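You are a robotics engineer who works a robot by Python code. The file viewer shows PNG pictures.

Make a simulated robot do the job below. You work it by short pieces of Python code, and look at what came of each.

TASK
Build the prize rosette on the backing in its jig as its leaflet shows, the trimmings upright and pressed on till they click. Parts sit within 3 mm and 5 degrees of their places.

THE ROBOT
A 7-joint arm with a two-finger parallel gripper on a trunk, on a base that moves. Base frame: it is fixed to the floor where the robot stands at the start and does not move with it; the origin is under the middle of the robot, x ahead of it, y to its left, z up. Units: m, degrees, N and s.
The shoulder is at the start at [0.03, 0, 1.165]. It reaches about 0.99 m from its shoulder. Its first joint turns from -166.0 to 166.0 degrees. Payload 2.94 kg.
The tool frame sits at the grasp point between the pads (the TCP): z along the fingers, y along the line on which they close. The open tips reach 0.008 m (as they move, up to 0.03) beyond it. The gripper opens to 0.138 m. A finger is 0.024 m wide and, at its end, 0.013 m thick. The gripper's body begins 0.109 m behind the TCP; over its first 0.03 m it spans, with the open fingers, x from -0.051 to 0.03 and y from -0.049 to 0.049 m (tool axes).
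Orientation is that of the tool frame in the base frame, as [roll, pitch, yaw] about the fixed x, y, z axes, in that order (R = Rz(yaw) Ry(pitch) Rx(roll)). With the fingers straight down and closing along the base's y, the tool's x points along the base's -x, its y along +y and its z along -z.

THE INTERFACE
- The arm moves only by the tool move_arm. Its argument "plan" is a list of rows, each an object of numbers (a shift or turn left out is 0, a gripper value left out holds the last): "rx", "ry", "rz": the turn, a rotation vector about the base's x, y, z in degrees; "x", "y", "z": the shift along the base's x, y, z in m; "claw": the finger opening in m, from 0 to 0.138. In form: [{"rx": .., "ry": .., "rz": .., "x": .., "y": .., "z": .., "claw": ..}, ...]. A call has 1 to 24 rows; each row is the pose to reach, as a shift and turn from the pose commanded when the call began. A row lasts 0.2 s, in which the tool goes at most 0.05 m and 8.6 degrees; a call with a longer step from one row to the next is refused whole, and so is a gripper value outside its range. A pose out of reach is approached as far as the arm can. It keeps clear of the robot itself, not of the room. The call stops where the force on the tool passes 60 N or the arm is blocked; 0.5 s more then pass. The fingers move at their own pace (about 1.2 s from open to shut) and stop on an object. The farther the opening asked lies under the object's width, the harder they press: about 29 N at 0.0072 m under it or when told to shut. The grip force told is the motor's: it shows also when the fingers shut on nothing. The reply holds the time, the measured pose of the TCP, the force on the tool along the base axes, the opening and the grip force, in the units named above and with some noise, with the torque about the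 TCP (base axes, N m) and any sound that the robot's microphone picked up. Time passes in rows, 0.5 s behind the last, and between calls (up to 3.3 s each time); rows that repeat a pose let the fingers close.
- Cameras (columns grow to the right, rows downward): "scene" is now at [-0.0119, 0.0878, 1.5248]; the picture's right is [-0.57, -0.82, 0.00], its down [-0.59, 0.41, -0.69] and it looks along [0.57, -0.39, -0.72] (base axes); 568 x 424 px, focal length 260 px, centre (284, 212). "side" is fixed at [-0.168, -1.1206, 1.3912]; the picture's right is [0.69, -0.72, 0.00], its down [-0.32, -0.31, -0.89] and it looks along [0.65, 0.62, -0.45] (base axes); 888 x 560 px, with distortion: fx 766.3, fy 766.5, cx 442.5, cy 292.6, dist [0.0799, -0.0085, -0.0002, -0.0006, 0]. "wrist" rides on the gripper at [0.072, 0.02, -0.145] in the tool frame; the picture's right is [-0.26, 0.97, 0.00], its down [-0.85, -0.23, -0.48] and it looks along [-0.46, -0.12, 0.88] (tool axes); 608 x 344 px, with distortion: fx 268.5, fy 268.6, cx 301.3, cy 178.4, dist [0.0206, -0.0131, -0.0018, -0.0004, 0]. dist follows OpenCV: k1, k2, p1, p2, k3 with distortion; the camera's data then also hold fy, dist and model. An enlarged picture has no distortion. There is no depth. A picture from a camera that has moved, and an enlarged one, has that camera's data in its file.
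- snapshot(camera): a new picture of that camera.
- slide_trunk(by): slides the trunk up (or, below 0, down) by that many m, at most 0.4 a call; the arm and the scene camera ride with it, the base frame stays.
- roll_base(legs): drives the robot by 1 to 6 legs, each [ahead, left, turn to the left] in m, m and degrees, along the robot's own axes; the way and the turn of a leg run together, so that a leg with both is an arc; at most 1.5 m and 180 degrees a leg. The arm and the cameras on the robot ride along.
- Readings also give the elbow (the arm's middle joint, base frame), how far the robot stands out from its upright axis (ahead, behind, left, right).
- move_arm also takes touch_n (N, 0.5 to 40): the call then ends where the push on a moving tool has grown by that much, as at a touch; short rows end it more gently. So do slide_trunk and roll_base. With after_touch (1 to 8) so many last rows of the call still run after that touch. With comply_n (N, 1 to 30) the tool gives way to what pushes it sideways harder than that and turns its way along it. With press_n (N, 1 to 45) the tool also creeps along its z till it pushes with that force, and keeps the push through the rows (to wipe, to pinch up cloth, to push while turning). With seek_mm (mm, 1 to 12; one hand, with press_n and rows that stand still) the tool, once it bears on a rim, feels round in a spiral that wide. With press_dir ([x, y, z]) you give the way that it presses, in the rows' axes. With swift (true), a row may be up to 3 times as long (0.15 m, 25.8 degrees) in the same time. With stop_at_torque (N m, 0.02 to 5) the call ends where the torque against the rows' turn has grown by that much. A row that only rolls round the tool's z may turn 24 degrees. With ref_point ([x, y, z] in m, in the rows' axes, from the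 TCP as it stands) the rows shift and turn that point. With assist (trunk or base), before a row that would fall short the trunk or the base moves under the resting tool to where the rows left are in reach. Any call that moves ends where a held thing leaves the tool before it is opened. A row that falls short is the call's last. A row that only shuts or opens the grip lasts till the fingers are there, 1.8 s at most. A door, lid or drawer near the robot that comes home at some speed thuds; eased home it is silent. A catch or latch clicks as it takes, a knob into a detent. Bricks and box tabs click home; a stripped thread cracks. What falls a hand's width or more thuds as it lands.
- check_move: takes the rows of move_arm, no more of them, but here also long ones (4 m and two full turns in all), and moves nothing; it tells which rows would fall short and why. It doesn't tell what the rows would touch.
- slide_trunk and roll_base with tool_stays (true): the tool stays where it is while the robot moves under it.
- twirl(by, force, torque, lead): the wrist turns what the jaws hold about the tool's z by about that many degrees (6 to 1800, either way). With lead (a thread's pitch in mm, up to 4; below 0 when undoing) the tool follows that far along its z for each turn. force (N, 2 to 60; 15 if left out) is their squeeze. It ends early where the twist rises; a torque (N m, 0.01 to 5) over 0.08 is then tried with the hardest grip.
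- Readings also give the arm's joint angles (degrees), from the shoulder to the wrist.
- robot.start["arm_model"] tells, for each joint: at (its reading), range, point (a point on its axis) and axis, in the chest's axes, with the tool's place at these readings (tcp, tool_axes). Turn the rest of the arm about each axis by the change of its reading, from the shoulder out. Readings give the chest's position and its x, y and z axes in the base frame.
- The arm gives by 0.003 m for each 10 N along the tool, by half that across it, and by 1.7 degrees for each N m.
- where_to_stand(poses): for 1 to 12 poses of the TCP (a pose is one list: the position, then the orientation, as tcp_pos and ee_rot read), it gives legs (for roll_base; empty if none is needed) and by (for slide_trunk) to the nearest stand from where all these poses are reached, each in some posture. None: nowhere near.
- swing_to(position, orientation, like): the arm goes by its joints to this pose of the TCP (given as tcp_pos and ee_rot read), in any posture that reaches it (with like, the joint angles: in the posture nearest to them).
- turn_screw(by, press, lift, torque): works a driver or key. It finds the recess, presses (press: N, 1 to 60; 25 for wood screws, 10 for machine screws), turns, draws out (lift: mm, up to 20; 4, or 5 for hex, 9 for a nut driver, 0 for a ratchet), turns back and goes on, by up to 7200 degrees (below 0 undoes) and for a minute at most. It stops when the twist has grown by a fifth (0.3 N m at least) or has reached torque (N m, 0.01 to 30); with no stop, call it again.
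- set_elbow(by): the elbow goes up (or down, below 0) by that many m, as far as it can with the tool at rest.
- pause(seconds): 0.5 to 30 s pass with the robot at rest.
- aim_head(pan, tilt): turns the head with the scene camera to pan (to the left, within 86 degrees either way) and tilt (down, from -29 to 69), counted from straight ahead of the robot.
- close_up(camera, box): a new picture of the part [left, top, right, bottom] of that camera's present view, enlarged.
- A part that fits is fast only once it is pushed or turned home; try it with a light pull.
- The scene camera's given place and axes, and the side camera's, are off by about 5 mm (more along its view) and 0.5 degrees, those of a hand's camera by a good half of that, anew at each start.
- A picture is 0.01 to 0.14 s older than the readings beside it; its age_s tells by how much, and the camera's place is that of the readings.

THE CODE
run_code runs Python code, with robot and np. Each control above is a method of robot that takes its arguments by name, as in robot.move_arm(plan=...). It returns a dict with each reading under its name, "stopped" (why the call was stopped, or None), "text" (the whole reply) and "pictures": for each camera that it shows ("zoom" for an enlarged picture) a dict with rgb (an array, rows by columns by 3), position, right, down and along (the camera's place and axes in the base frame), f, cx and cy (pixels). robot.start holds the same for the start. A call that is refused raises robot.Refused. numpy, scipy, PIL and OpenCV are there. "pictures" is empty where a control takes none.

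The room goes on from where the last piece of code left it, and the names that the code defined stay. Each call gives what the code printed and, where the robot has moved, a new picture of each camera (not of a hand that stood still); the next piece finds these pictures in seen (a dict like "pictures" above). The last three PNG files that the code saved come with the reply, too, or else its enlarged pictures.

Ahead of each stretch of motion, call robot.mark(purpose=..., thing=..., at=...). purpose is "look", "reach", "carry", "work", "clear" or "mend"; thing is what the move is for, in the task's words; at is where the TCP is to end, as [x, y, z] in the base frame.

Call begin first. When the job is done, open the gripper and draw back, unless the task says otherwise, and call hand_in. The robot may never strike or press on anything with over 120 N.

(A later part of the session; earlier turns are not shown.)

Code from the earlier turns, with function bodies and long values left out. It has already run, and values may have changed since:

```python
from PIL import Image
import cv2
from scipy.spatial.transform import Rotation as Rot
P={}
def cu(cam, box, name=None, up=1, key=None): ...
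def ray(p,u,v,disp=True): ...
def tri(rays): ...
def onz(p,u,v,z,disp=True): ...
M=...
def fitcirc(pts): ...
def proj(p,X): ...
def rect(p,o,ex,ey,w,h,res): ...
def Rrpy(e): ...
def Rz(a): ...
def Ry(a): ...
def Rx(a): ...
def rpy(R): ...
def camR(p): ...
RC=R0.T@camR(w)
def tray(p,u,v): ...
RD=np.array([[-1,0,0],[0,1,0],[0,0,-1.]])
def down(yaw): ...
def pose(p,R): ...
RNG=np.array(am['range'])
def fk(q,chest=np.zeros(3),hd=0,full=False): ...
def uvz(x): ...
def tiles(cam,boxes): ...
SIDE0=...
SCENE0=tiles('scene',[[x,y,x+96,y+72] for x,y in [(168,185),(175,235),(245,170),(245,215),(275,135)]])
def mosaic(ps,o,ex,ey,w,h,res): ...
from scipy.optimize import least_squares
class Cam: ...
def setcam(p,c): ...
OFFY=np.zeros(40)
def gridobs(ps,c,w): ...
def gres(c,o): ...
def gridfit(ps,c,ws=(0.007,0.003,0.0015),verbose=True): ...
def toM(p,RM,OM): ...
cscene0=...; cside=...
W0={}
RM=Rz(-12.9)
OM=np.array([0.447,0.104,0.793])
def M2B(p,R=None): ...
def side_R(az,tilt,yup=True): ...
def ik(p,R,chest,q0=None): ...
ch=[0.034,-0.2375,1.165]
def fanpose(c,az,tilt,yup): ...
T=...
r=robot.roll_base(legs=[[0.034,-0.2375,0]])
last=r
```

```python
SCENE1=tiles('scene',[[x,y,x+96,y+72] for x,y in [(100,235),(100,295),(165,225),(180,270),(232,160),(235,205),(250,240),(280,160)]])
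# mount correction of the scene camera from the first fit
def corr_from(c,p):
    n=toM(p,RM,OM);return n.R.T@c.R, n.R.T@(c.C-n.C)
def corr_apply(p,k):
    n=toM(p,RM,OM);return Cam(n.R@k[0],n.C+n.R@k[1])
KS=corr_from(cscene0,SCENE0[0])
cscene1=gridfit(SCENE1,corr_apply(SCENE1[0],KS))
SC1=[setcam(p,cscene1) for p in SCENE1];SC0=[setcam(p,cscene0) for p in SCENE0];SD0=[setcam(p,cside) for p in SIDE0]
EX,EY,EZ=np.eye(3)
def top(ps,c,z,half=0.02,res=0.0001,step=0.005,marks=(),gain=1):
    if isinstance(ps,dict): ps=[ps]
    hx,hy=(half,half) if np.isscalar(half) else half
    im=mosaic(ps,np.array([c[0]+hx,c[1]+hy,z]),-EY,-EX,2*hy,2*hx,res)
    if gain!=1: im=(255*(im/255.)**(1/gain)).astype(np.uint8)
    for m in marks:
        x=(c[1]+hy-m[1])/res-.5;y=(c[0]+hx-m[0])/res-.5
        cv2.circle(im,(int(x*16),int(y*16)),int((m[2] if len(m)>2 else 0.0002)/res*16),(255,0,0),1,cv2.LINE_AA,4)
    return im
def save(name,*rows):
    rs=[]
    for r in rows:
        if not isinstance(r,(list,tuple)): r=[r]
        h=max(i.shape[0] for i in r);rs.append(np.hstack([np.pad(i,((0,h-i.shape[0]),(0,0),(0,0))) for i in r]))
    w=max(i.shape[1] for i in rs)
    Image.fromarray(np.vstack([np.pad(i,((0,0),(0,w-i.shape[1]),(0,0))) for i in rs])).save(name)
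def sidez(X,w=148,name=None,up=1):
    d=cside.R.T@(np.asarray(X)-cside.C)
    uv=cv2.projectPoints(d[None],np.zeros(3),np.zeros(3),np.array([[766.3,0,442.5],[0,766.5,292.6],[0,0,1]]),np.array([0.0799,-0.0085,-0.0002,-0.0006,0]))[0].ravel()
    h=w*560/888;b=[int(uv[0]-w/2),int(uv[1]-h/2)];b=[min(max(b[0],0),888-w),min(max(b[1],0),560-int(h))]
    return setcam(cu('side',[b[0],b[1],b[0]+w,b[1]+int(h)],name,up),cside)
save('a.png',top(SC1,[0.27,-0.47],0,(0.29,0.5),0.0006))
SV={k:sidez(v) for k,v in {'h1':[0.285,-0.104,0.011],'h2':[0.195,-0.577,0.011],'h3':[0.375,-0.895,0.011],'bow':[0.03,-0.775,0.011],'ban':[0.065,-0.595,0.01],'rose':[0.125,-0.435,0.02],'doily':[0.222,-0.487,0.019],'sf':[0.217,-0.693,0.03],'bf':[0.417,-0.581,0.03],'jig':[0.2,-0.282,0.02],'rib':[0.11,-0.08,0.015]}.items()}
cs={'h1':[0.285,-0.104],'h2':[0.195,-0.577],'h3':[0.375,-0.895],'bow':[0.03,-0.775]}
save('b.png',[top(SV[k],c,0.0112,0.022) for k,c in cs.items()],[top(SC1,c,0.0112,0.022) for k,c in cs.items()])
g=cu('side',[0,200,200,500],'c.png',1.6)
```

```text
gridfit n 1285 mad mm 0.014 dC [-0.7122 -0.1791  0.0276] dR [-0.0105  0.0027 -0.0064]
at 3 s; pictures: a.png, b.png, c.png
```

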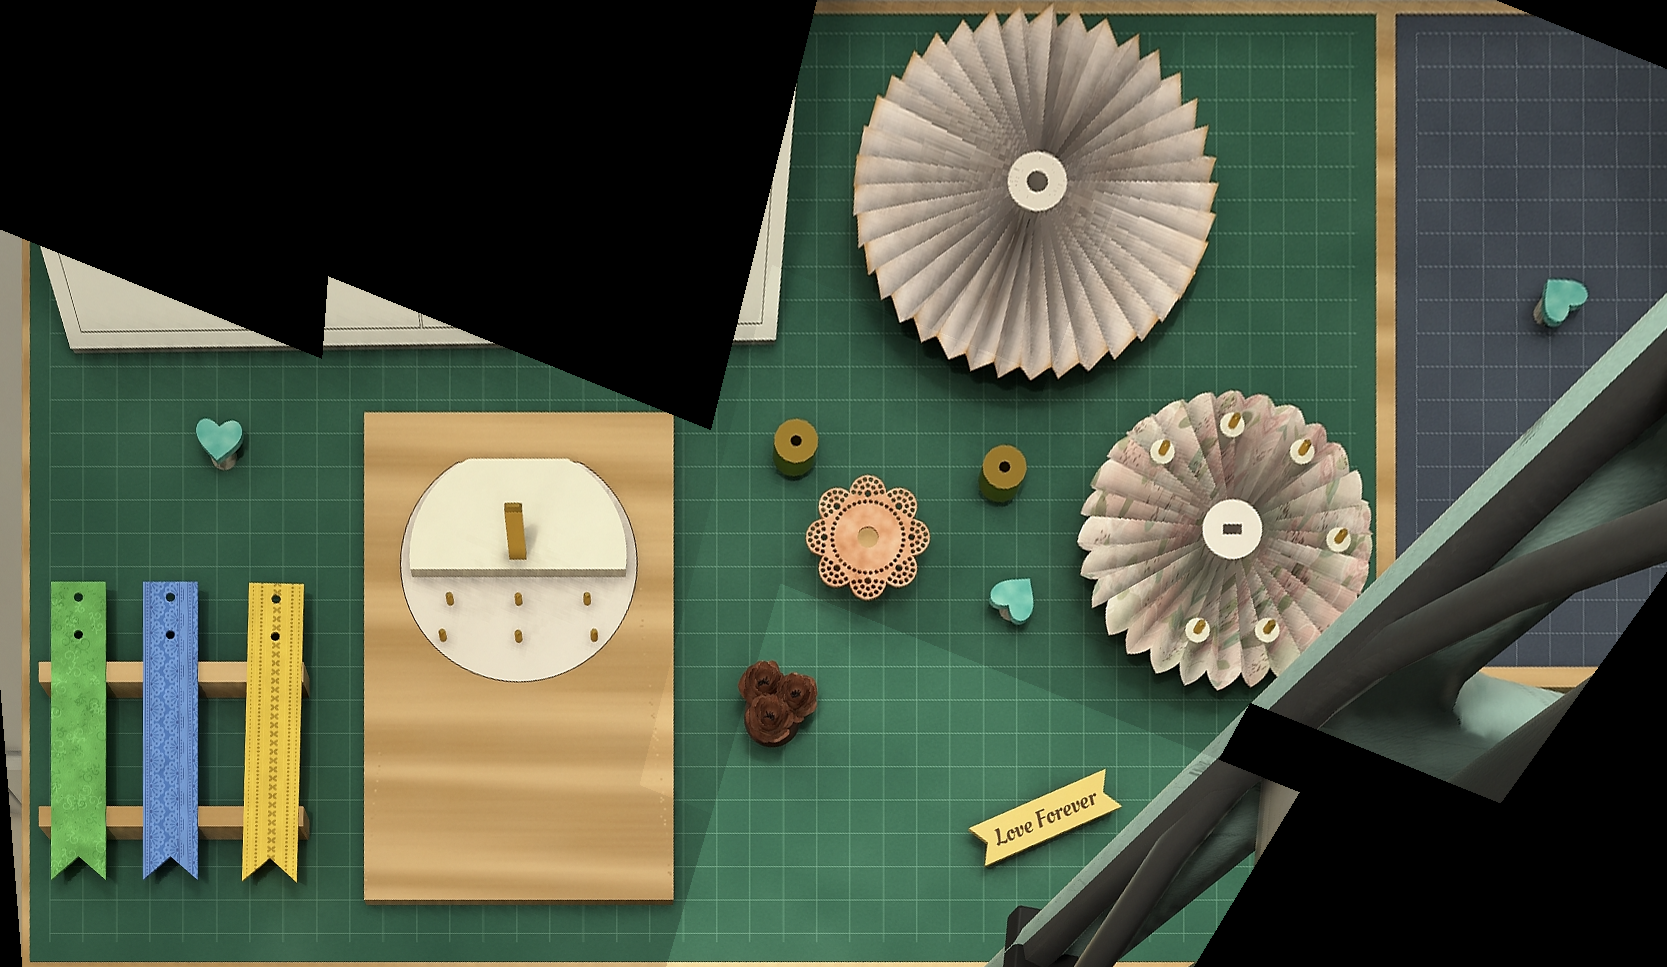

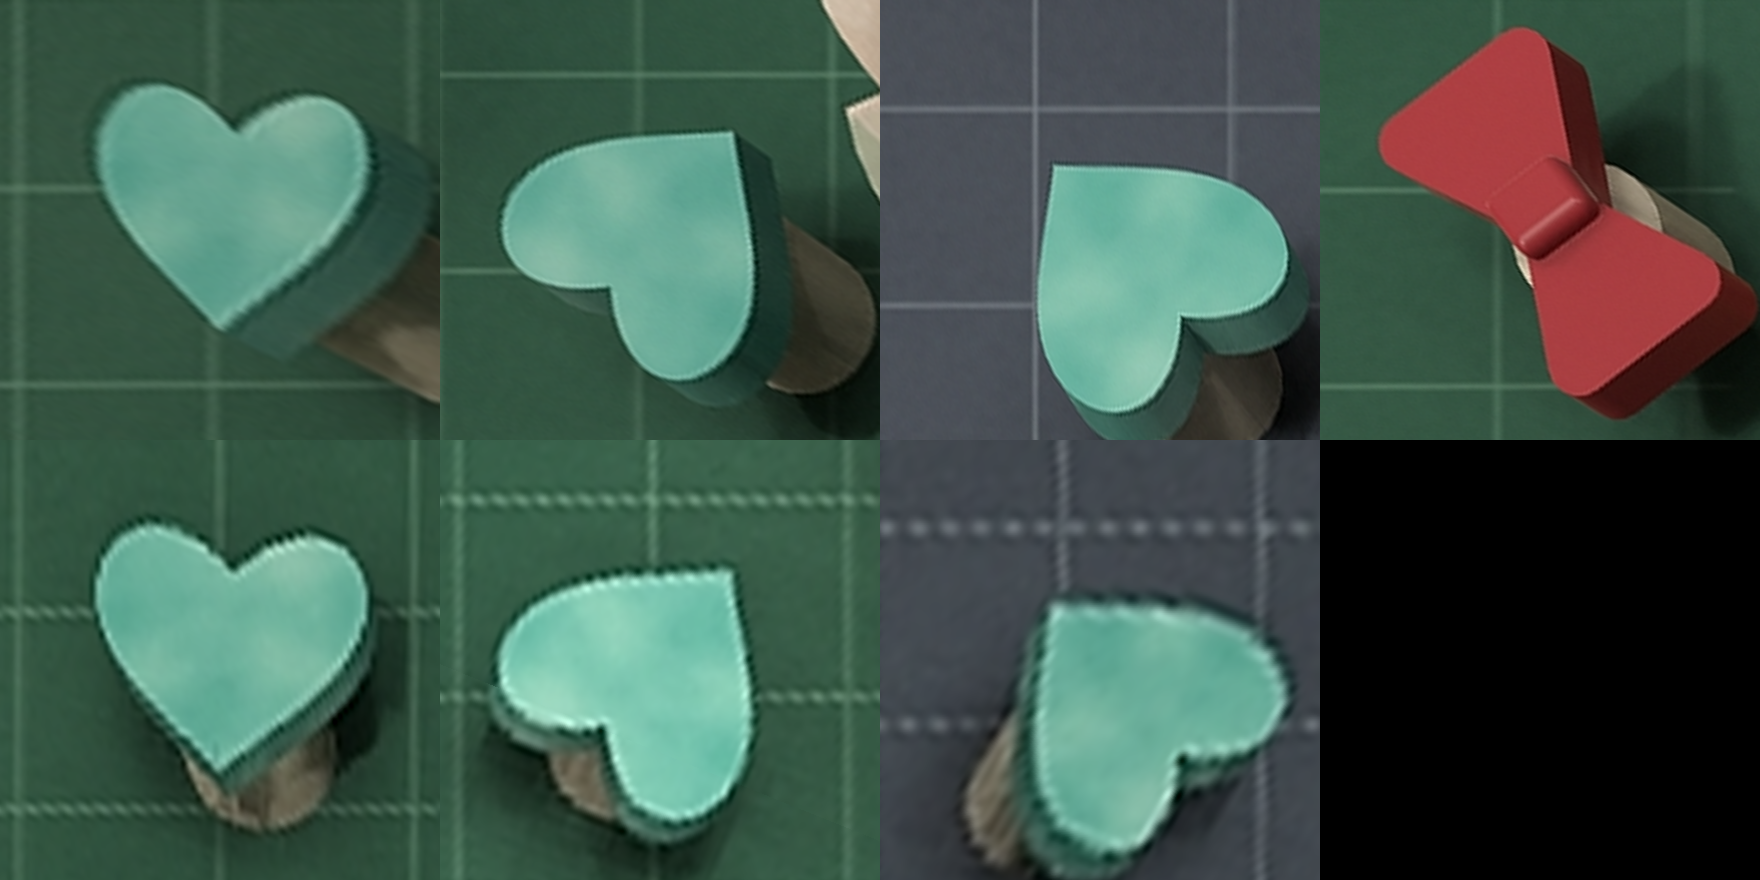

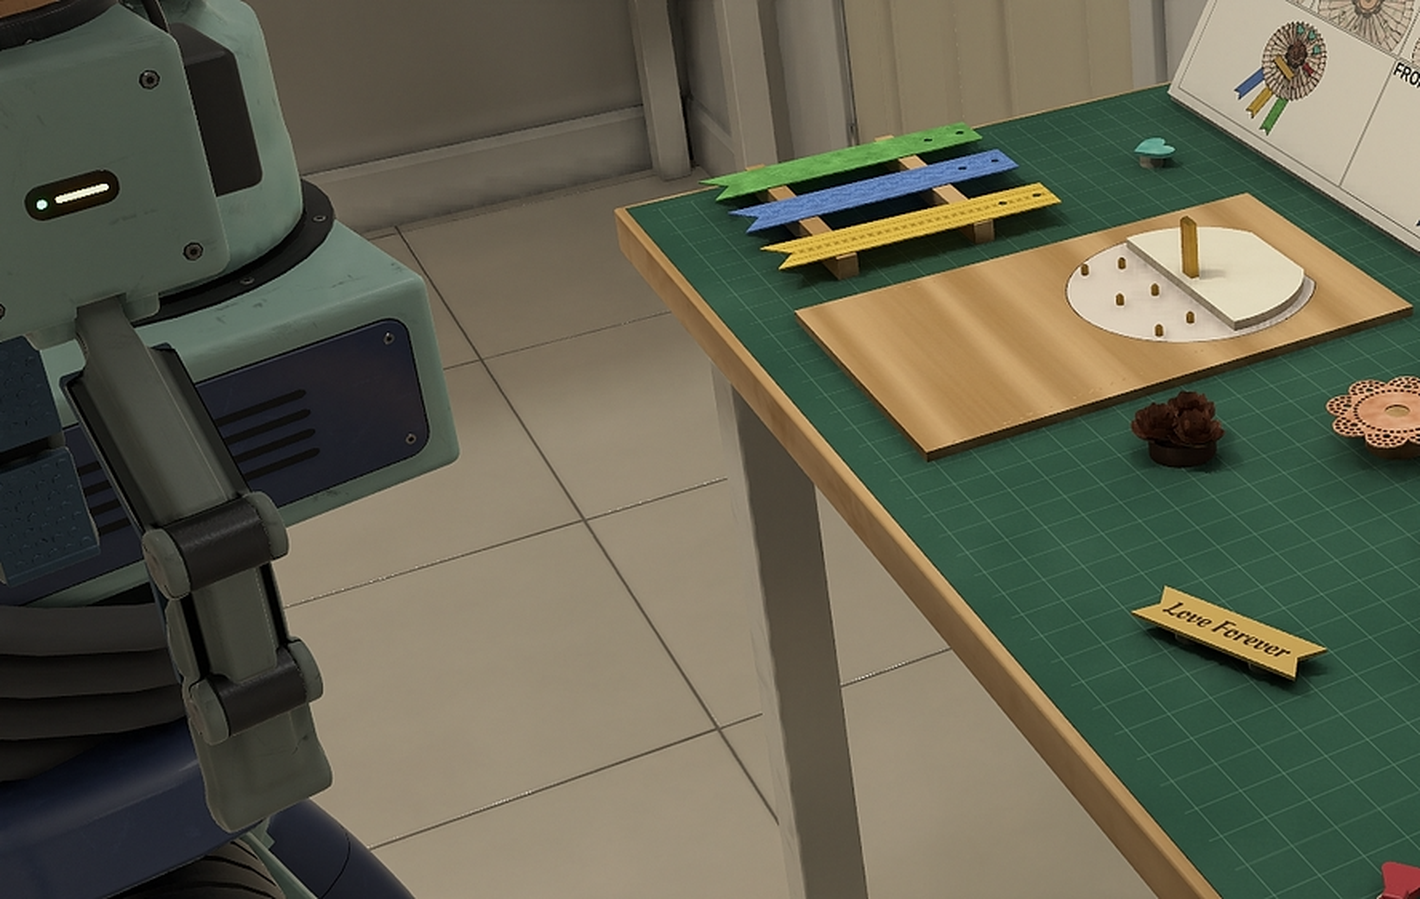

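```python
from scipy.interpolate import PchipInterpolator, CubicSpline
CMD=[np.array(last['tcp_pos']),Rrpy(last['ee_rot'])];CLAW=[0.138]
def mkrows(wps,vmax=0.045,wmax=8.0,ramp=3,nmin=2):
    # wps: base-frame (p,R) after the present commanded pose
    ps=np.array([CMD[0]]+[w[0] for w in wps]);Rs=[CMD[1]]+[w[1] for w in wps]
    rv=[np.zeros(3)]
    for R in Rs[1:]:
        v=Rot.from_matrix(R@CMD[1].T).as_rotvec(degrees=True);n=np.linalg.norm(v)
        if n>1e-6 and np.linalg.norm(v-v/n*360-rv[-1])<np.linalg.norm(v-rv[-1]): v=v-v/n*360
        rv.append(v)
    Y=np.c_[ps,np.array(rv)]
    seg=lambda Y:np.maximum(np.linalg.norm(np.diff(Y[:,:3],axis=0),axis=1)/vmax,np.linalg.norm(np.diff(Y[:,3:],axis=0),axis=1)/wmax)+1e-9
    s=np.r_[0,np.cumsum(seg(Y)**0.5)]
    D=PchipInterpolator(s,Y)(np.linspace(0,s[-1],600));L=np.r_[0,np.cumsum(seg(D))]
    n=nmin
    while True:
        k=np.arange(n);v=np.minimum(1,np.minimum(k+.8,n-k-.4)/ramp)
        if v.sum()>=L[-1]: break
        n+=1
    t=np.cumsum(v)/v.sum()*L[-1]
    return np.stack([np.interp(t,L,D[:,i]) for i in range(6)],1)
def todict(Y,claw=None,claw_at=0):
    rows=[dict(zip(('x','y','z','rx','ry','rz'),map(float,np.round(y,5)))) for y in Y]
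    if claw is not None:
        for r_ in rows[min(int(claw_at*len(rows)),len(rows)-1):]: r_['claw']=float(claw)
    return rows
def brief(r):
    keep=[l for l in r['text'].split('\n') if not l.startswith(('elbow','trunk travel','robot x','stands out','chest axes','head pan'))]
    print(' | '.join(keep))
def run(Y,claw=None,claw_at=0,**kw):
    global last
    r=robot.move_arm(plan=todict(Y,claw,claw_at),**kw);last=r
    if claw is not None: CLAW[0]=claw
    if r['stopped'] or 'press_n' in kw or 'comply_n' in kw:
        CMD[0]=np.array(r['tcp_pos']);CMD[1]=Rot.from_rotvec(Y[-1][3:],degrees=True).as_matrix()@CMD[1] if np.linalg.norm(Y[-1][3:])<1e-3 else Rrpy(r['ee_rot'])
    else:
        CMD[0]=CMD[0]+Y[-1][:3];CMD[1]=Rot.from_rotvec(Y[-1][3:],degrees=True).as_matrix()@CMD[1]
    brief(r);return r
def go(wps,claw=None,claw_at=0,vmax=0.045,wmax=8.0,ramp=3,nmin=2,check=False,mark=None,**kw):
    wb=[M2B(*w) for w in wps]
    Y=mkrows(wb,vmax,wmax,ramp,nmin)
    if check:
        print(len(Y),robot.check_move(plan=todict(Y[np.unique(np.linspace(0,len(Y)-1,24).round().astype(int))]))['text']);return Y
    if mark: robot.mark(purpose=mark[0],thing=mark[1],at=[round(float(a),4) for a in (M2B(mark[2]) if len(mark)>2 else wb[-1][0])])
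    assert len(Y)<=24,len(Y)
    return run(Y,claw,claw_at,**kw)
def B2M(p,R=None): return RM.T@(np.asarray(p)-OM) if R is None else (RM.T@(np.asarray(p)-OM),RM.T@R)
wps=[(B2M([0.28,-0.45,1.01]),down(8)),(B2M([0.49,-0.13,0.93]),down(3)),([0.110,-0.024,0.07],down(0))]
Y=go(wps,vmax=0.049,check=True)
r=go(wps,vmax=0.049,claw=0.040,claw_at=0.3,mark=('reach','green ribbon',[0.110,-0.024,0.04]))
```

```text
22 would fall short: row 1, 2, 3, 4, 5, 6, 7, 8, 9, 10, 11, 12, 13, 14, 15, 16, 17, 18, 19, 20, 21, 22 (row 1: joint 6 at its end (1 is at the shoulder); short by 0.791 m and 0.0 degrees; no clear posture reaches the last pose from here; with assist the robot looks for a place from which the rows are in reach)
Traceback (most recent call last):
  File "code18", line 51, in <module>
    r=go(wps,vmax=0.049,claw=0.040,claw_at=0.3,mark=('reach','green ribbon',[0.110,-0.024,0.04]))
  File "code18", line 47, in go
    return run(Y,claw,claw_at,**kw)
  File "code18", line 33, in run
    r=robot.move_arm(plan=todict(Y,claw,claw_at),**kw);last=r
Refused: row 1 steps farther than a row can; nothing moved
at 3 s; pictures: scene, wrist, side
```

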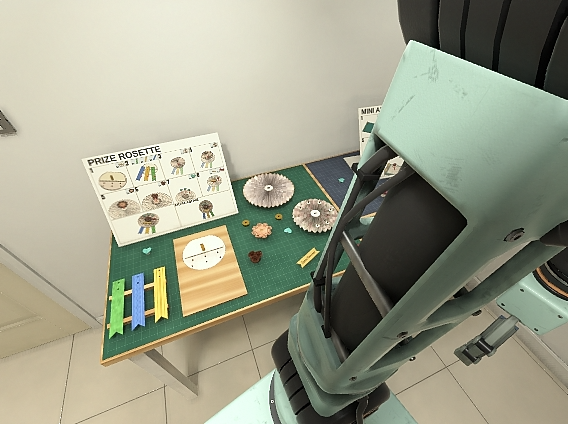

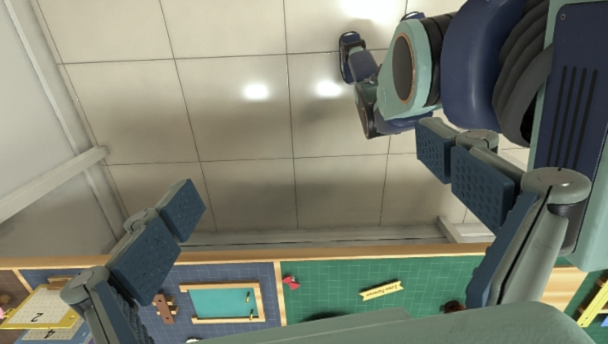

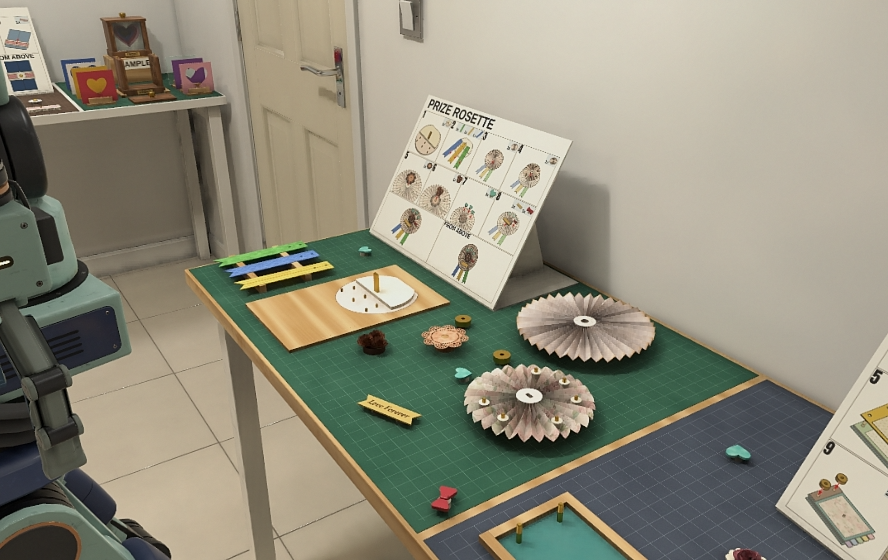

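```python
_mk=mkrows
def mkrows(*a,**k):
    Y=_mk(*a,**k);Y[:,:3]-=CMD[0];return Y
WR0=tiles('wrist',[[280,240,400,320],[370,240,490,320],[490,225,608,305]]);WR0_r=last
Y=go(wps,vmax=0.049,check=True);print(Y)
```

```text
22 every row is in reach
[[  0.0129   0.0002  -0.0004  -0.0051   0.0001  -0.1788]
 [  0.0418   0.0017  -0.0014  -0.0167   0.0005  -0.5845]
 [  0.0865   0.0072  -0.0037  -0.0347   0.001   -1.2238]
 [  0.1338   0.017   -0.0071  -0.0533   0.0016  -1.9199]
 [  0.18     0.0304  -0.0114  -0.0702   0.0022  -2.6291]
 [  0.225    0.0473  -0.0165  -0.0846   0.0028  -3.3556]
 [  0.2687   0.067   -0.0224  -0.0951   0.0034  -4.1072]
 [  0.311    0.0895  -0.0292  -0.0999   0.0041  -4.8969]
 [  0.3494   0.1176  -0.037   -0.0999   0.0048  -5.6667]
 [  0.3819   0.1523  -0.0455  -0.0999   0.0053  -6.333 ]
 [  0.4104   0.1903  -0.0544  -0.0999   0.0059  -6.9379]
 [  0.4361   0.2302  -0.0637  -0.0999   0.0064  -7.5077]
 [  0.4596   0.2713  -0.0734  -0.0999   0.0069  -8.0604]
 [  0.4815   0.3132  -0.0835  -0.0998   0.0073  -8.6112]
 [  0.5017   0.3558  -0.0943  -0.0998   0.0078  -9.1776]
 [  0.5205   0.3987  -0.106   -0.0998   0.0084  -9.7876]
 [  0.538    0.4419  -0.1193  -0.0997   0.009  -10.4678]
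 [  0.5546   0.4849  -0.1336  -0.0997   0.0096 -11.1576]
 [  0.5693   0.5283  -0.1491  -0.0997   0.0102 -11.8555]
 [  0.5795   0.5662  -0.1638  -0.0996   0.0107 -12.4708]
 [  0.5839   0.5897  -0.1734  -0.0996   0.011  -12.8549]
 [  0.5851   0.5985  -0.1771  -0.0996   0.0112 -13.    ]]
at 3 s; pictures: scene, wrist, side, 091_zoom.png, 092_zoom.png, 093_zoom.png
```

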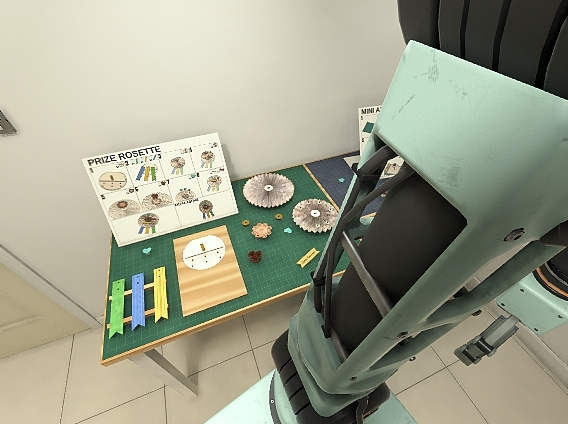

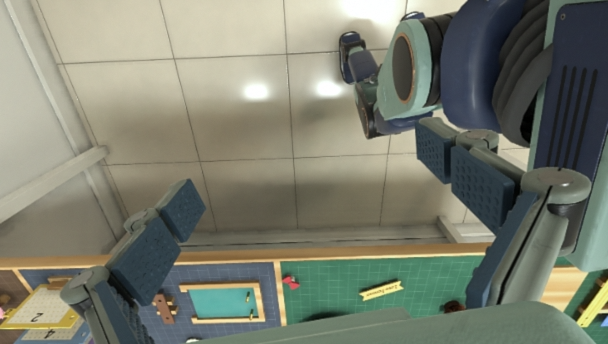

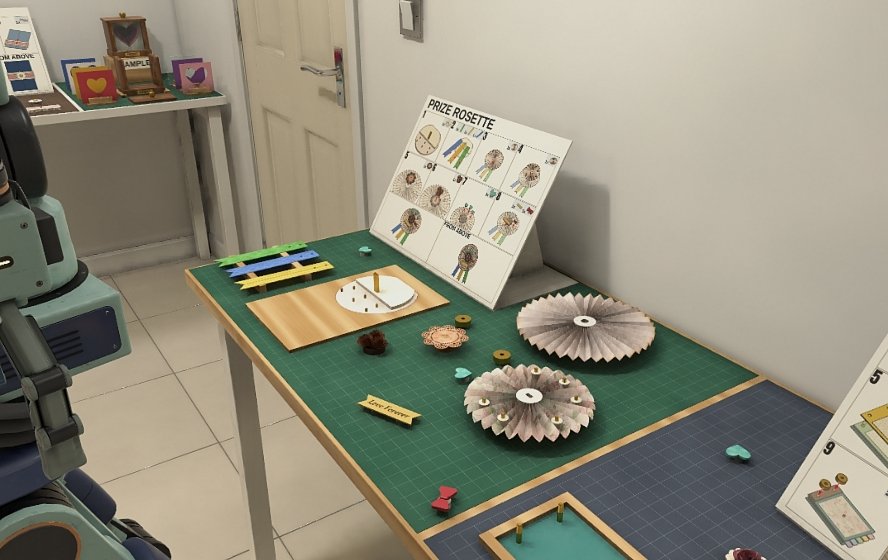

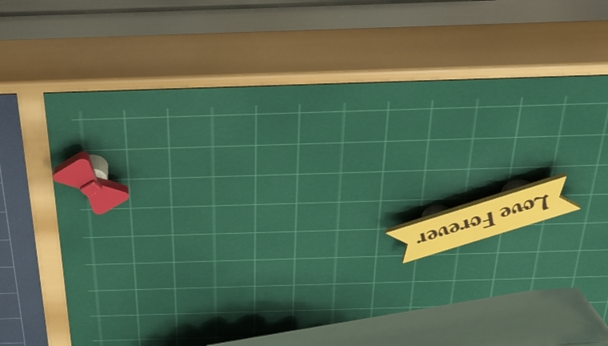

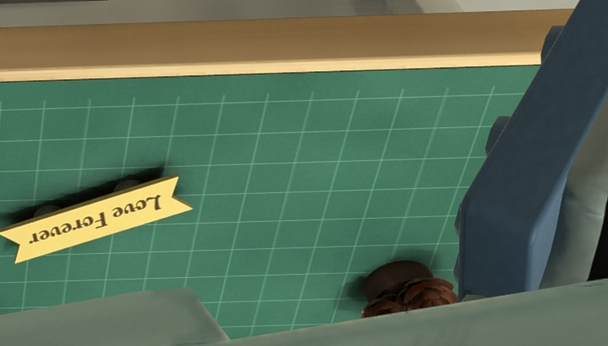

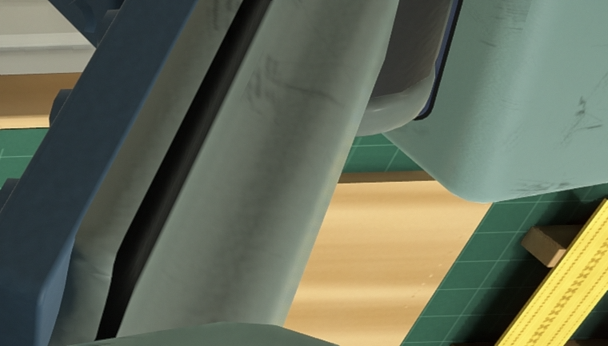

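```python
r=go(wps,vmax=0.049,claw=0.040,claw_at=0.3,mark=('reach','green ribbon',[0.110,-0.024,0.04]))
WBOX=[[0,0,304,172],[304,0,608,172],[0,172,304,344],[304,172,608,344]]
WT=tiles('wrist',WBOX)
cw=gridfit(WT,toM(WT[0],RM,OM),(0.008,0.003,0.0012))
cw0=gridfit(WR0,toM(WR0[0],RM,OM),(0.008,0.003,0.0012))
f1=setcam(cu('wrist',[230,110,380,195],'a.png',2),cw)
g1=sidez([0.11,-0.024,0.06],148,'b.png',1.6)
```

```text
time: 7.5 | tcp_pos: [0.549, 0.0552, 0.8637] | ee_rot: [-179.6, -0.2, 167.1] | force: [0.7, -0.4, 0.3] | torque: [-0.04, -0.03, 0.0] | finger_gap: 0.0402 | gripper_force: 0.0 | joint angles: [-14.5, 53.8, 24.7, 85.5, -27.5, 47.1, 62.2] | joints allow a turn about the tool's z of: [160.0, -260.0] | chest position: [0.0338, -0.234, 1.1644]
gridfit n 93 mad mm 0.248 dC [16.623   7.9164 -2.8542] dR [-1.0301  1.0523 -1.4601]
gridfit n 227 mad mm 0.167 dC [ 16.5259 -19.9414  -0.9616] dR [1.0327 0.8617 0.9433]
at 8 s; pictures: scene, wrist, side, a.png, b.png
```

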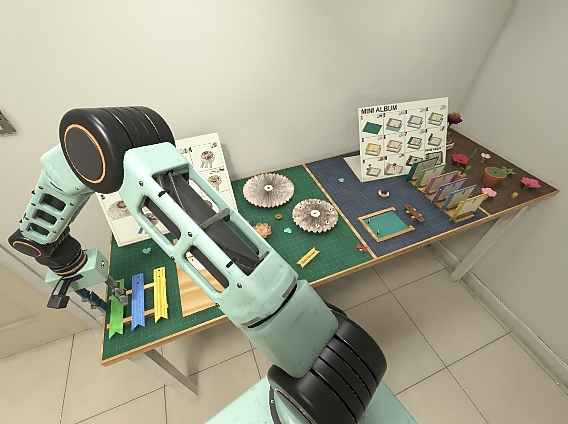

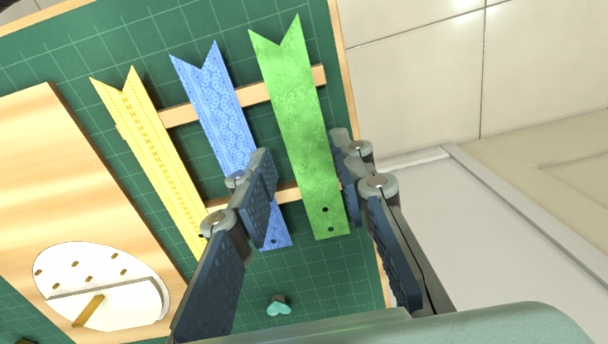

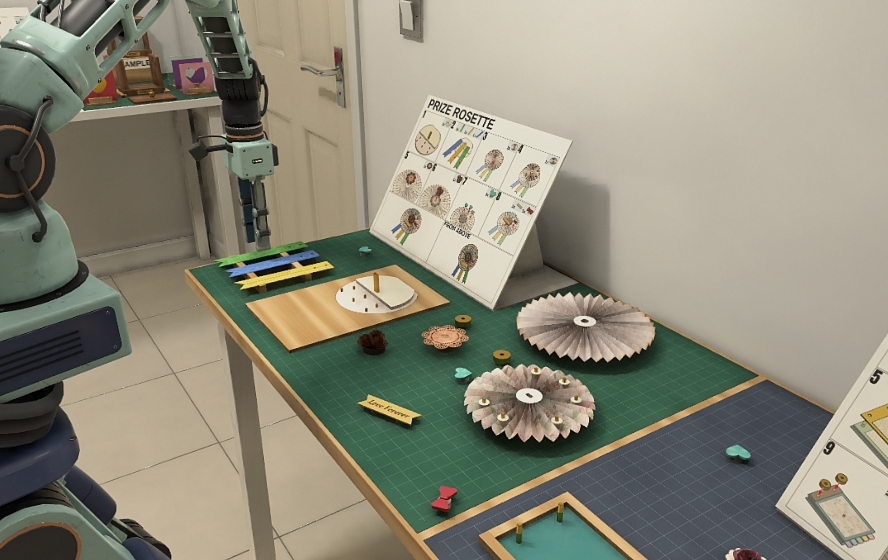

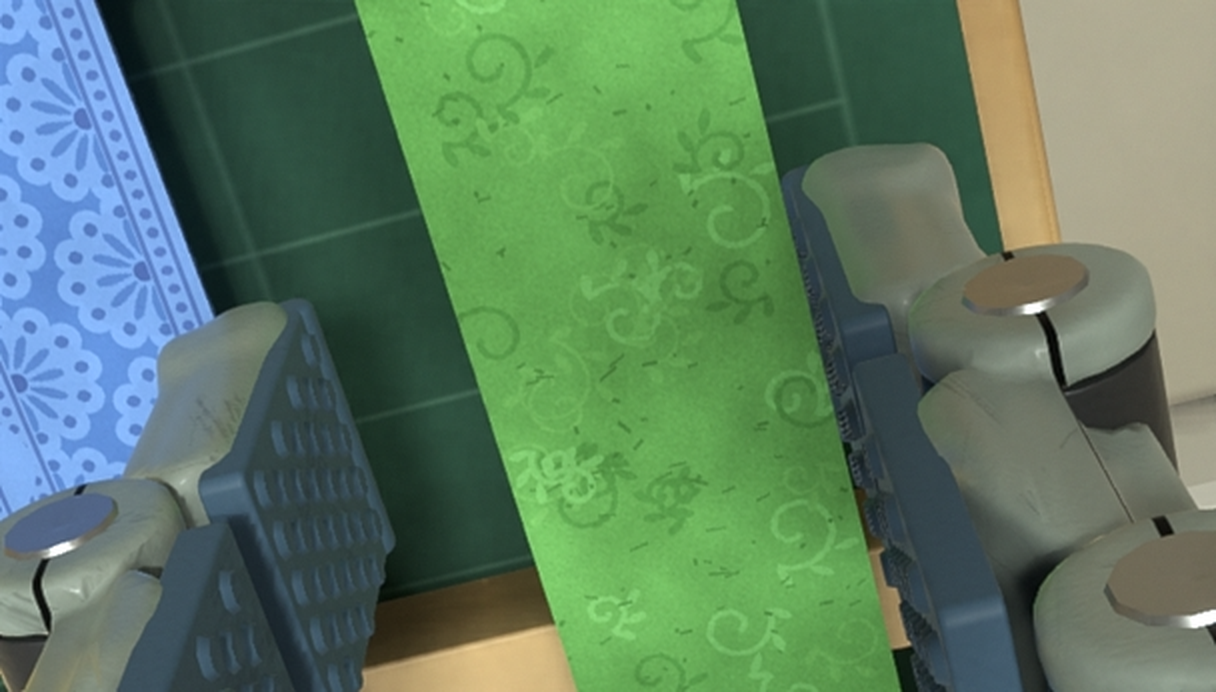

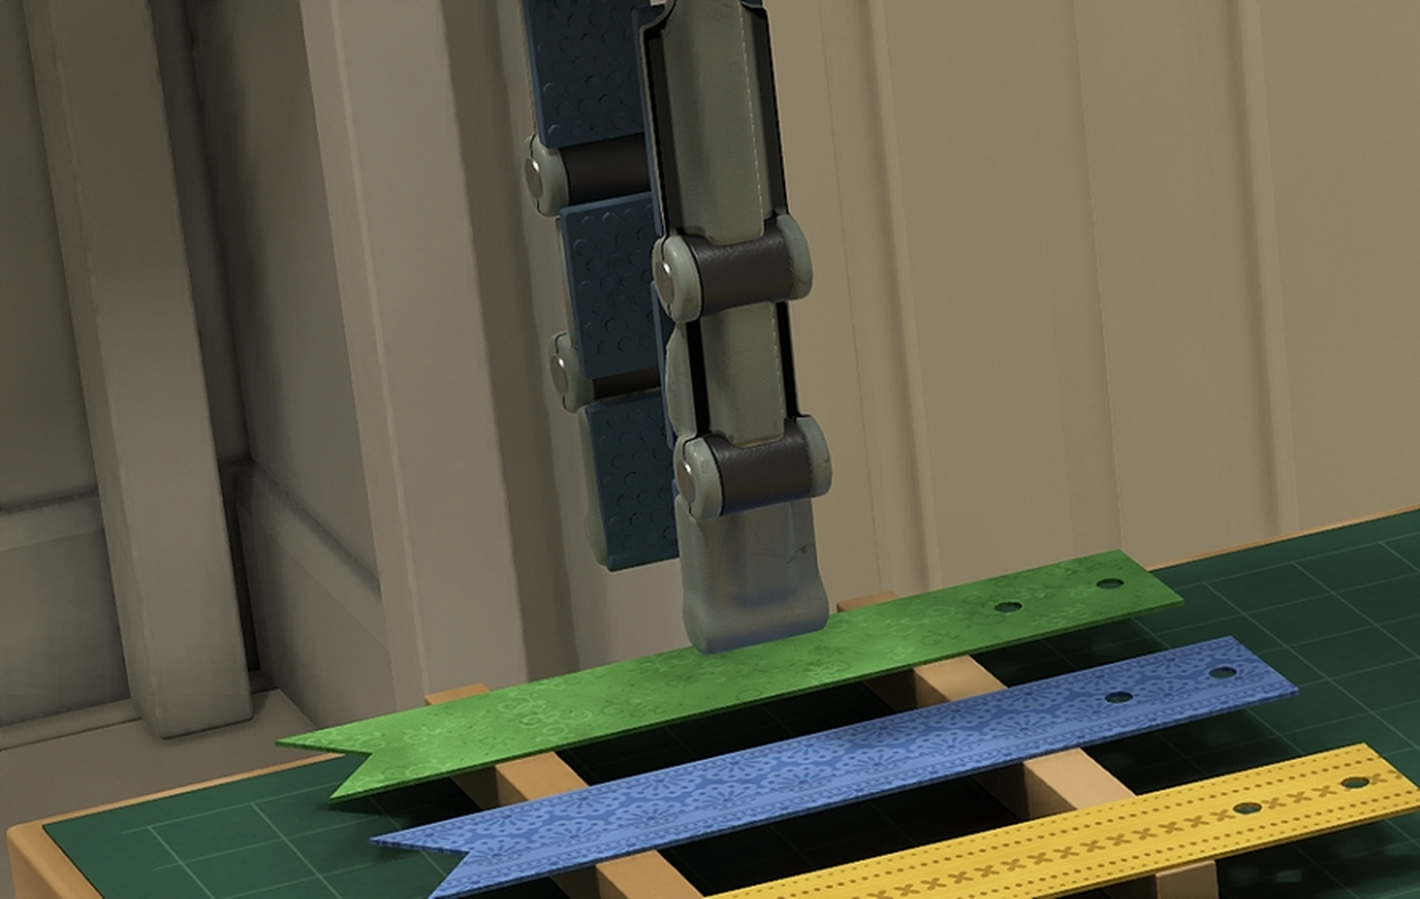

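```python
KW=np.array([[268.5,0,301.3],[0,268.6,178.4],[0,0,1]]);DW=np.array([0.0206,-0.0131,-0.0018,-0.0004,0])
pts={'g_h1':(331,229),'g_h2':(325,209),'b_h1':(273,241),'y_tipR':(90,78),'y_tipL':(134,65),'jigFL':(47,82),'h1tip':(278,301),'post':(76,324)}
n0=toM(WT[0],RM,OM)
un=cv2.undistortPoints(np.array(list(pts.values()),float)[:,None],KW,DW)[:,0];X=np.array([W0[k] for k in pts])
def f(x):
    c=n0.mod(x);d=(X-c.C)@c.R;return np.r_[((d[:,:2]/d[:,2:]-un)*268).ravel(),x[:3]/0.01]
s=least_squares(f,np.zeros(6));print(s.x,s.fun)
cw=gridfit(WT,n0.mod(s.x),(0.003,0.0015,0.001))
print('total',(cw.C-n0.C)*1000,Rot.from_matrix(cw.R@n0.R.T).as_rotvec(degrees=True))
n=toM(WR0[0],RM,OM);cw0=gridfit(WR0,Cam(n.R,n.C+cw.C-n0.C),(0.008,0.005,0.003,0.0012))
print('total',(cw0.C-n.C)*1000,Rot.from_matrix(cw0.R@n.R.T).as_rotvec(degrees=True))
for rr,p in ((last,WT[0]),(WR0_r,WR0[0])):
    R_=Rrpy(rr['ee_rot']);print(R_.T@(p['position']-rr['tcp_pos']),Rot.from_matrix(R_.T@camR(p)@RC.T).as_rotvec(degrees=True))
save('a.png',top([setcam(p,cw) for p in WT],[0.15,-0.15],0.0152,(0.2,0.2),0.0005,marks=[(*W0[k][:2],0.0026) for k in W0]))
```

```text
[-0.0037 -0.0073 -0.0028 -0.006  -0.0015 -0.0105] [ 0.1038  0.0082  0.5563  0.6191  0.7922 -0.2319  0.1684 -0.921  -1.1893
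 -0.0275  1.2067 -0.1437 -3.1485 -0.8379  1.0852  1.8351 -0.3711 -0.7346
 -0.2844]
gridfit n 152 mad mm 0.033 dC [ 1.7704 -0.0747  0.5484] dR [ 0.224   0.4031 -0.167 ]
total [-4.2447 -1.5771 -9.9802] [ 0.0102 -0.0172 -0.33  ]
gridfit n 308 mad mm 0.018 dC [-0.2609 -0.1447 -0.5479] dR [ 0.0197  0.1082 -0.2907]
total [ -4.5056  -1.7218 -10.528 ] [ 0.0197  0.1082 -0.2907]
[ 0.0715  0.0182 -0.1444] [-0.1263  0.1749 -0.2075]
[ 0.0726  0.0198 -0.1471] [ 0.0331  0.0461 -0.0939]
at 8 s; pictures: a.png
```

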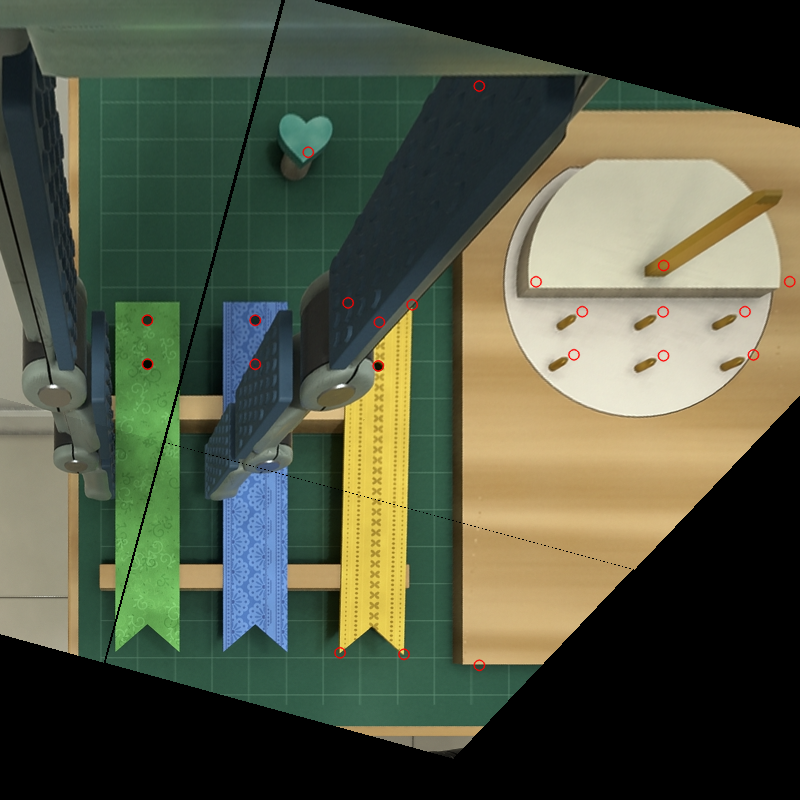

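```python
f1=setcam(f1,cw)
for nm,a,b in [('L tip near',(783,180),(612,570)),('L pad top near',(848,325),(586,405)),('L knuckle1',(1025,281),(558,376)),('R knuckle1',(60,522),(686,480))]:
    x,e=tri([ray(f1,*a),ray(g1,*b)]);print(nm,x*1000,e[0]*1000)
zt=tri([ray(f1,783,180),ray(g1,612,570)])[0][2]
for a in [(308,303),(395,545),(165,340),(940,148)]: print(onz(f1,*a,zt)*1000)
print(cw.C*1000, 'tcp by nominal', (cw.C-cw.R@RC.T@np.array([0.0724,0.0195,-0.1452]))*1000, rpy(cw.R@RC.T@RD.T))
sct=tiles('scene',[[70,265,166,337],[100,295,196,367],[280,200,376,272],[232,160,328,232]])
csc=gridfit(sct,cscene1,(0.003,0.001))
h1=setcam(cu('scene',[45,245,141,317],'a.png',2.4),csc)
g2=sidez([0.10,-0.024,0.23],260,'b.png',1.6)
print(B2M(fk(last['joint angles'],last['chest position'],0.1)[0]),rpy(RM.T@fk(last['joint angles'],last['chest position'],0.09)[1]@RD.T))
```

```text
L tip near [94.0947 -7.2962 34.4947] 0.19526005062149024
L pad top near [93.4941 -5.313  68.4343] 0.08312391357437961
L knuckle1 [92.4708  6.4658 70.8501] 0.07978839674247522
R knuckle1 [ 92.5237 -61.0299  71.5707] 0.21250258711378742
[ 94.2946 -48.0803  34.4947]
[118.1084 -48.0101  34.4947]
[ 94.2908 -60.8345  34.4947]
[95.0083  5.4844 34.4947]
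[ 35.089   -7.1362 205.2198] tcp by nominal [106.5349 -27.4551  59.6599] [-0.2625  0.359  -0.1235]
gridfit n 567 mad mm 0.013 dC [-0.0075 -0.6444 -0.3579] dR [ 0.0208 -0.0115 -0.0076]
[ 0.1103 -0.0238  0.0695] [-0.242   0.1705  0.1179]
at 8 s; pictures: a.png, b.png
```

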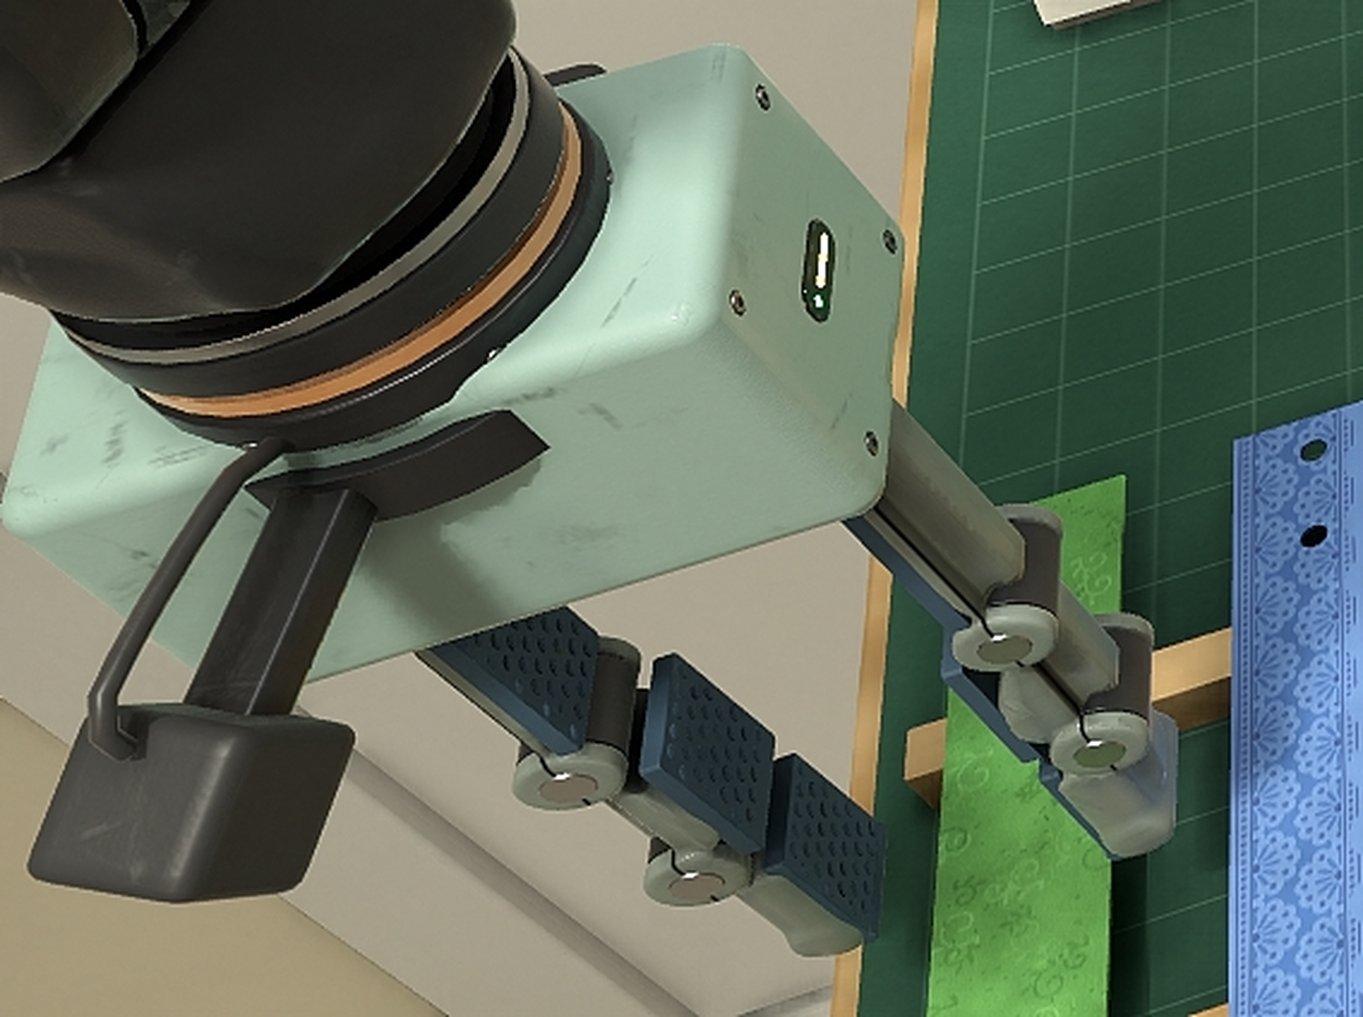

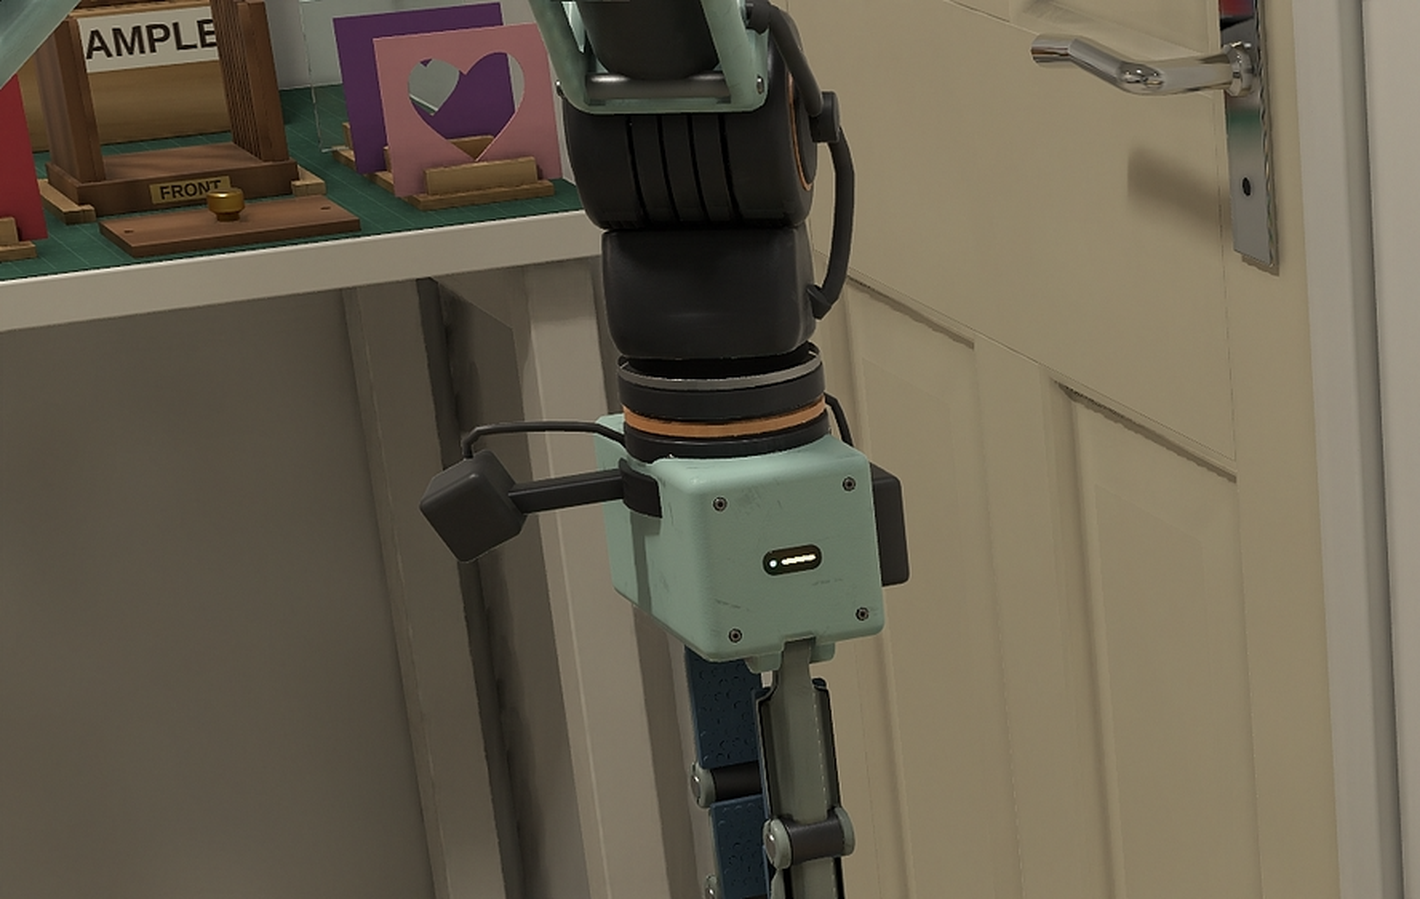

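```python
EXT=0.029
Rt=Rrpy([-0.35,0.2,0.1])@RD;pt=np.array([0.1062,-0.0277,0.0345])-Rt[:,2]*EXT
RCT=Rt.T@cw.R;TCT=Rt.T@(cw.C-pt);print(TCT)
OM=OM+RM@np.array([0.0038,0.0036,0.0063])
KWC=corr_from(cw,WT[0])
LOG=[];S={}
def toolof(c): R=c.R@RCT.T;return c.C-R@TCT,R
def look(boxes=WBOX,ws=(0.004,0.0015,0.001)):
    T_=tiles('wrist',boxes);c0=corr_apply(T_[0],KWC);c=gridfit(T_,c0,ws,False)
    p,R=toolof(c);pc,Rc=B2M(*CMD)
    S.update(cam=c,tiles=[setcam(t,c) for t in T_],p=p,R=R,ep=p-pc,eR=R@Rc.T)
    LOG.append(dict(c=c,c0=c0,p=p,R=R,pc=pc,Rc=Rc,q=last['joint angles'],tcp=last['tcp_pos']))
    o=getattr(c,'obs',None)
    print('look n',None if o is None else (len(o),round(np.median(abs(gres(c,o)))*1000,3)),'tip',np.round((p+R[:,2]*EXT)*1000,2),'rpy',np.round(rpy(R@RD.T),2),'| err',np.round(S['ep']*1000,2),np.round(Rot.from_matrix(S['eR']).as_rotvec(degrees=True),2),'| vs reading',np.round((p-toolof(c0)[0])*1000,2))
def tipw(tip,R,comp=True):
    p=np.array(tip,float)-R[:,2]*EXT
    return (p-S['ep'],S['eR'].T@R) if comp else (p,R)
def grip(w,n=1): return run(np.zeros((n,6)),claw=w)
def wz(box,name=None,up=2): return setcam(cu('wrist',box,name,up),S['cam'])
def wristz(X,w=120,name=None,up=2):
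    c=S['cam'];d=c.R.T@(np.asarray(X)-c.C);uv=cv2.projectPoints(d[None],np.zeros(3),np.zeros(3),KW,DW)[0].ravel()
    h=int(w*344/608);b=[min(max(int(uv[0]-w/2),0),608-w),min(max(int(uv[1]-h/2),0),344-h)]
    return wz([b[0],b[1],b[0]+w,b[1]+h],name,up)
look()
r=go([tipw([0.110,-0.0238,0.0122],down(0))],vmax=0.012,ramp=2,mark=('reach','green ribbon'))
look()
g1=sidez([0.11,-0.024,0.02],148,'b.png',1)
```

```text
[ 0.0717  0.0196 -0.1416]
look n (152, np.float64(0.035)) tip [106.2 -27.7  34.5] rpy [-0.35  0.2   0.1 ] | err [ 0.1   0.08 -0.2 ] [-0.35  0.2   0.1 ] | vs reading [-0.  0. -0.]
time: 8.7 | tcp_pos: [0.5539, 0.0575, 0.8419] | ee_rot: [179.7, 0.0, 167.2] | force: [-0.6, 0.0, -0.3] | torque: [-0.03, -0.02, 0.02] | finger_gap: 0.0402 | gripper_force: 0.0 | joint angles: [-15.1, 56.3, 23.8, 84.3, -28.0, 45.1, 62.2] | joints allow a turn about the tool's z of: [160.0, -250.0] | chest position: [0.0335, -0.2347, 1.1646]
look n (99, np.float64(0.025)) tip [110.98 -23.87  13.33] rpy [ 0.28 -0.08  0.12] | err [ 1.04 -0.14  0.92] [-0.07  0.12  0.22] | vs reading [-0.07 -0.61  0.24]
at 9 s; pictures: scene, wrist, side, b.png
```

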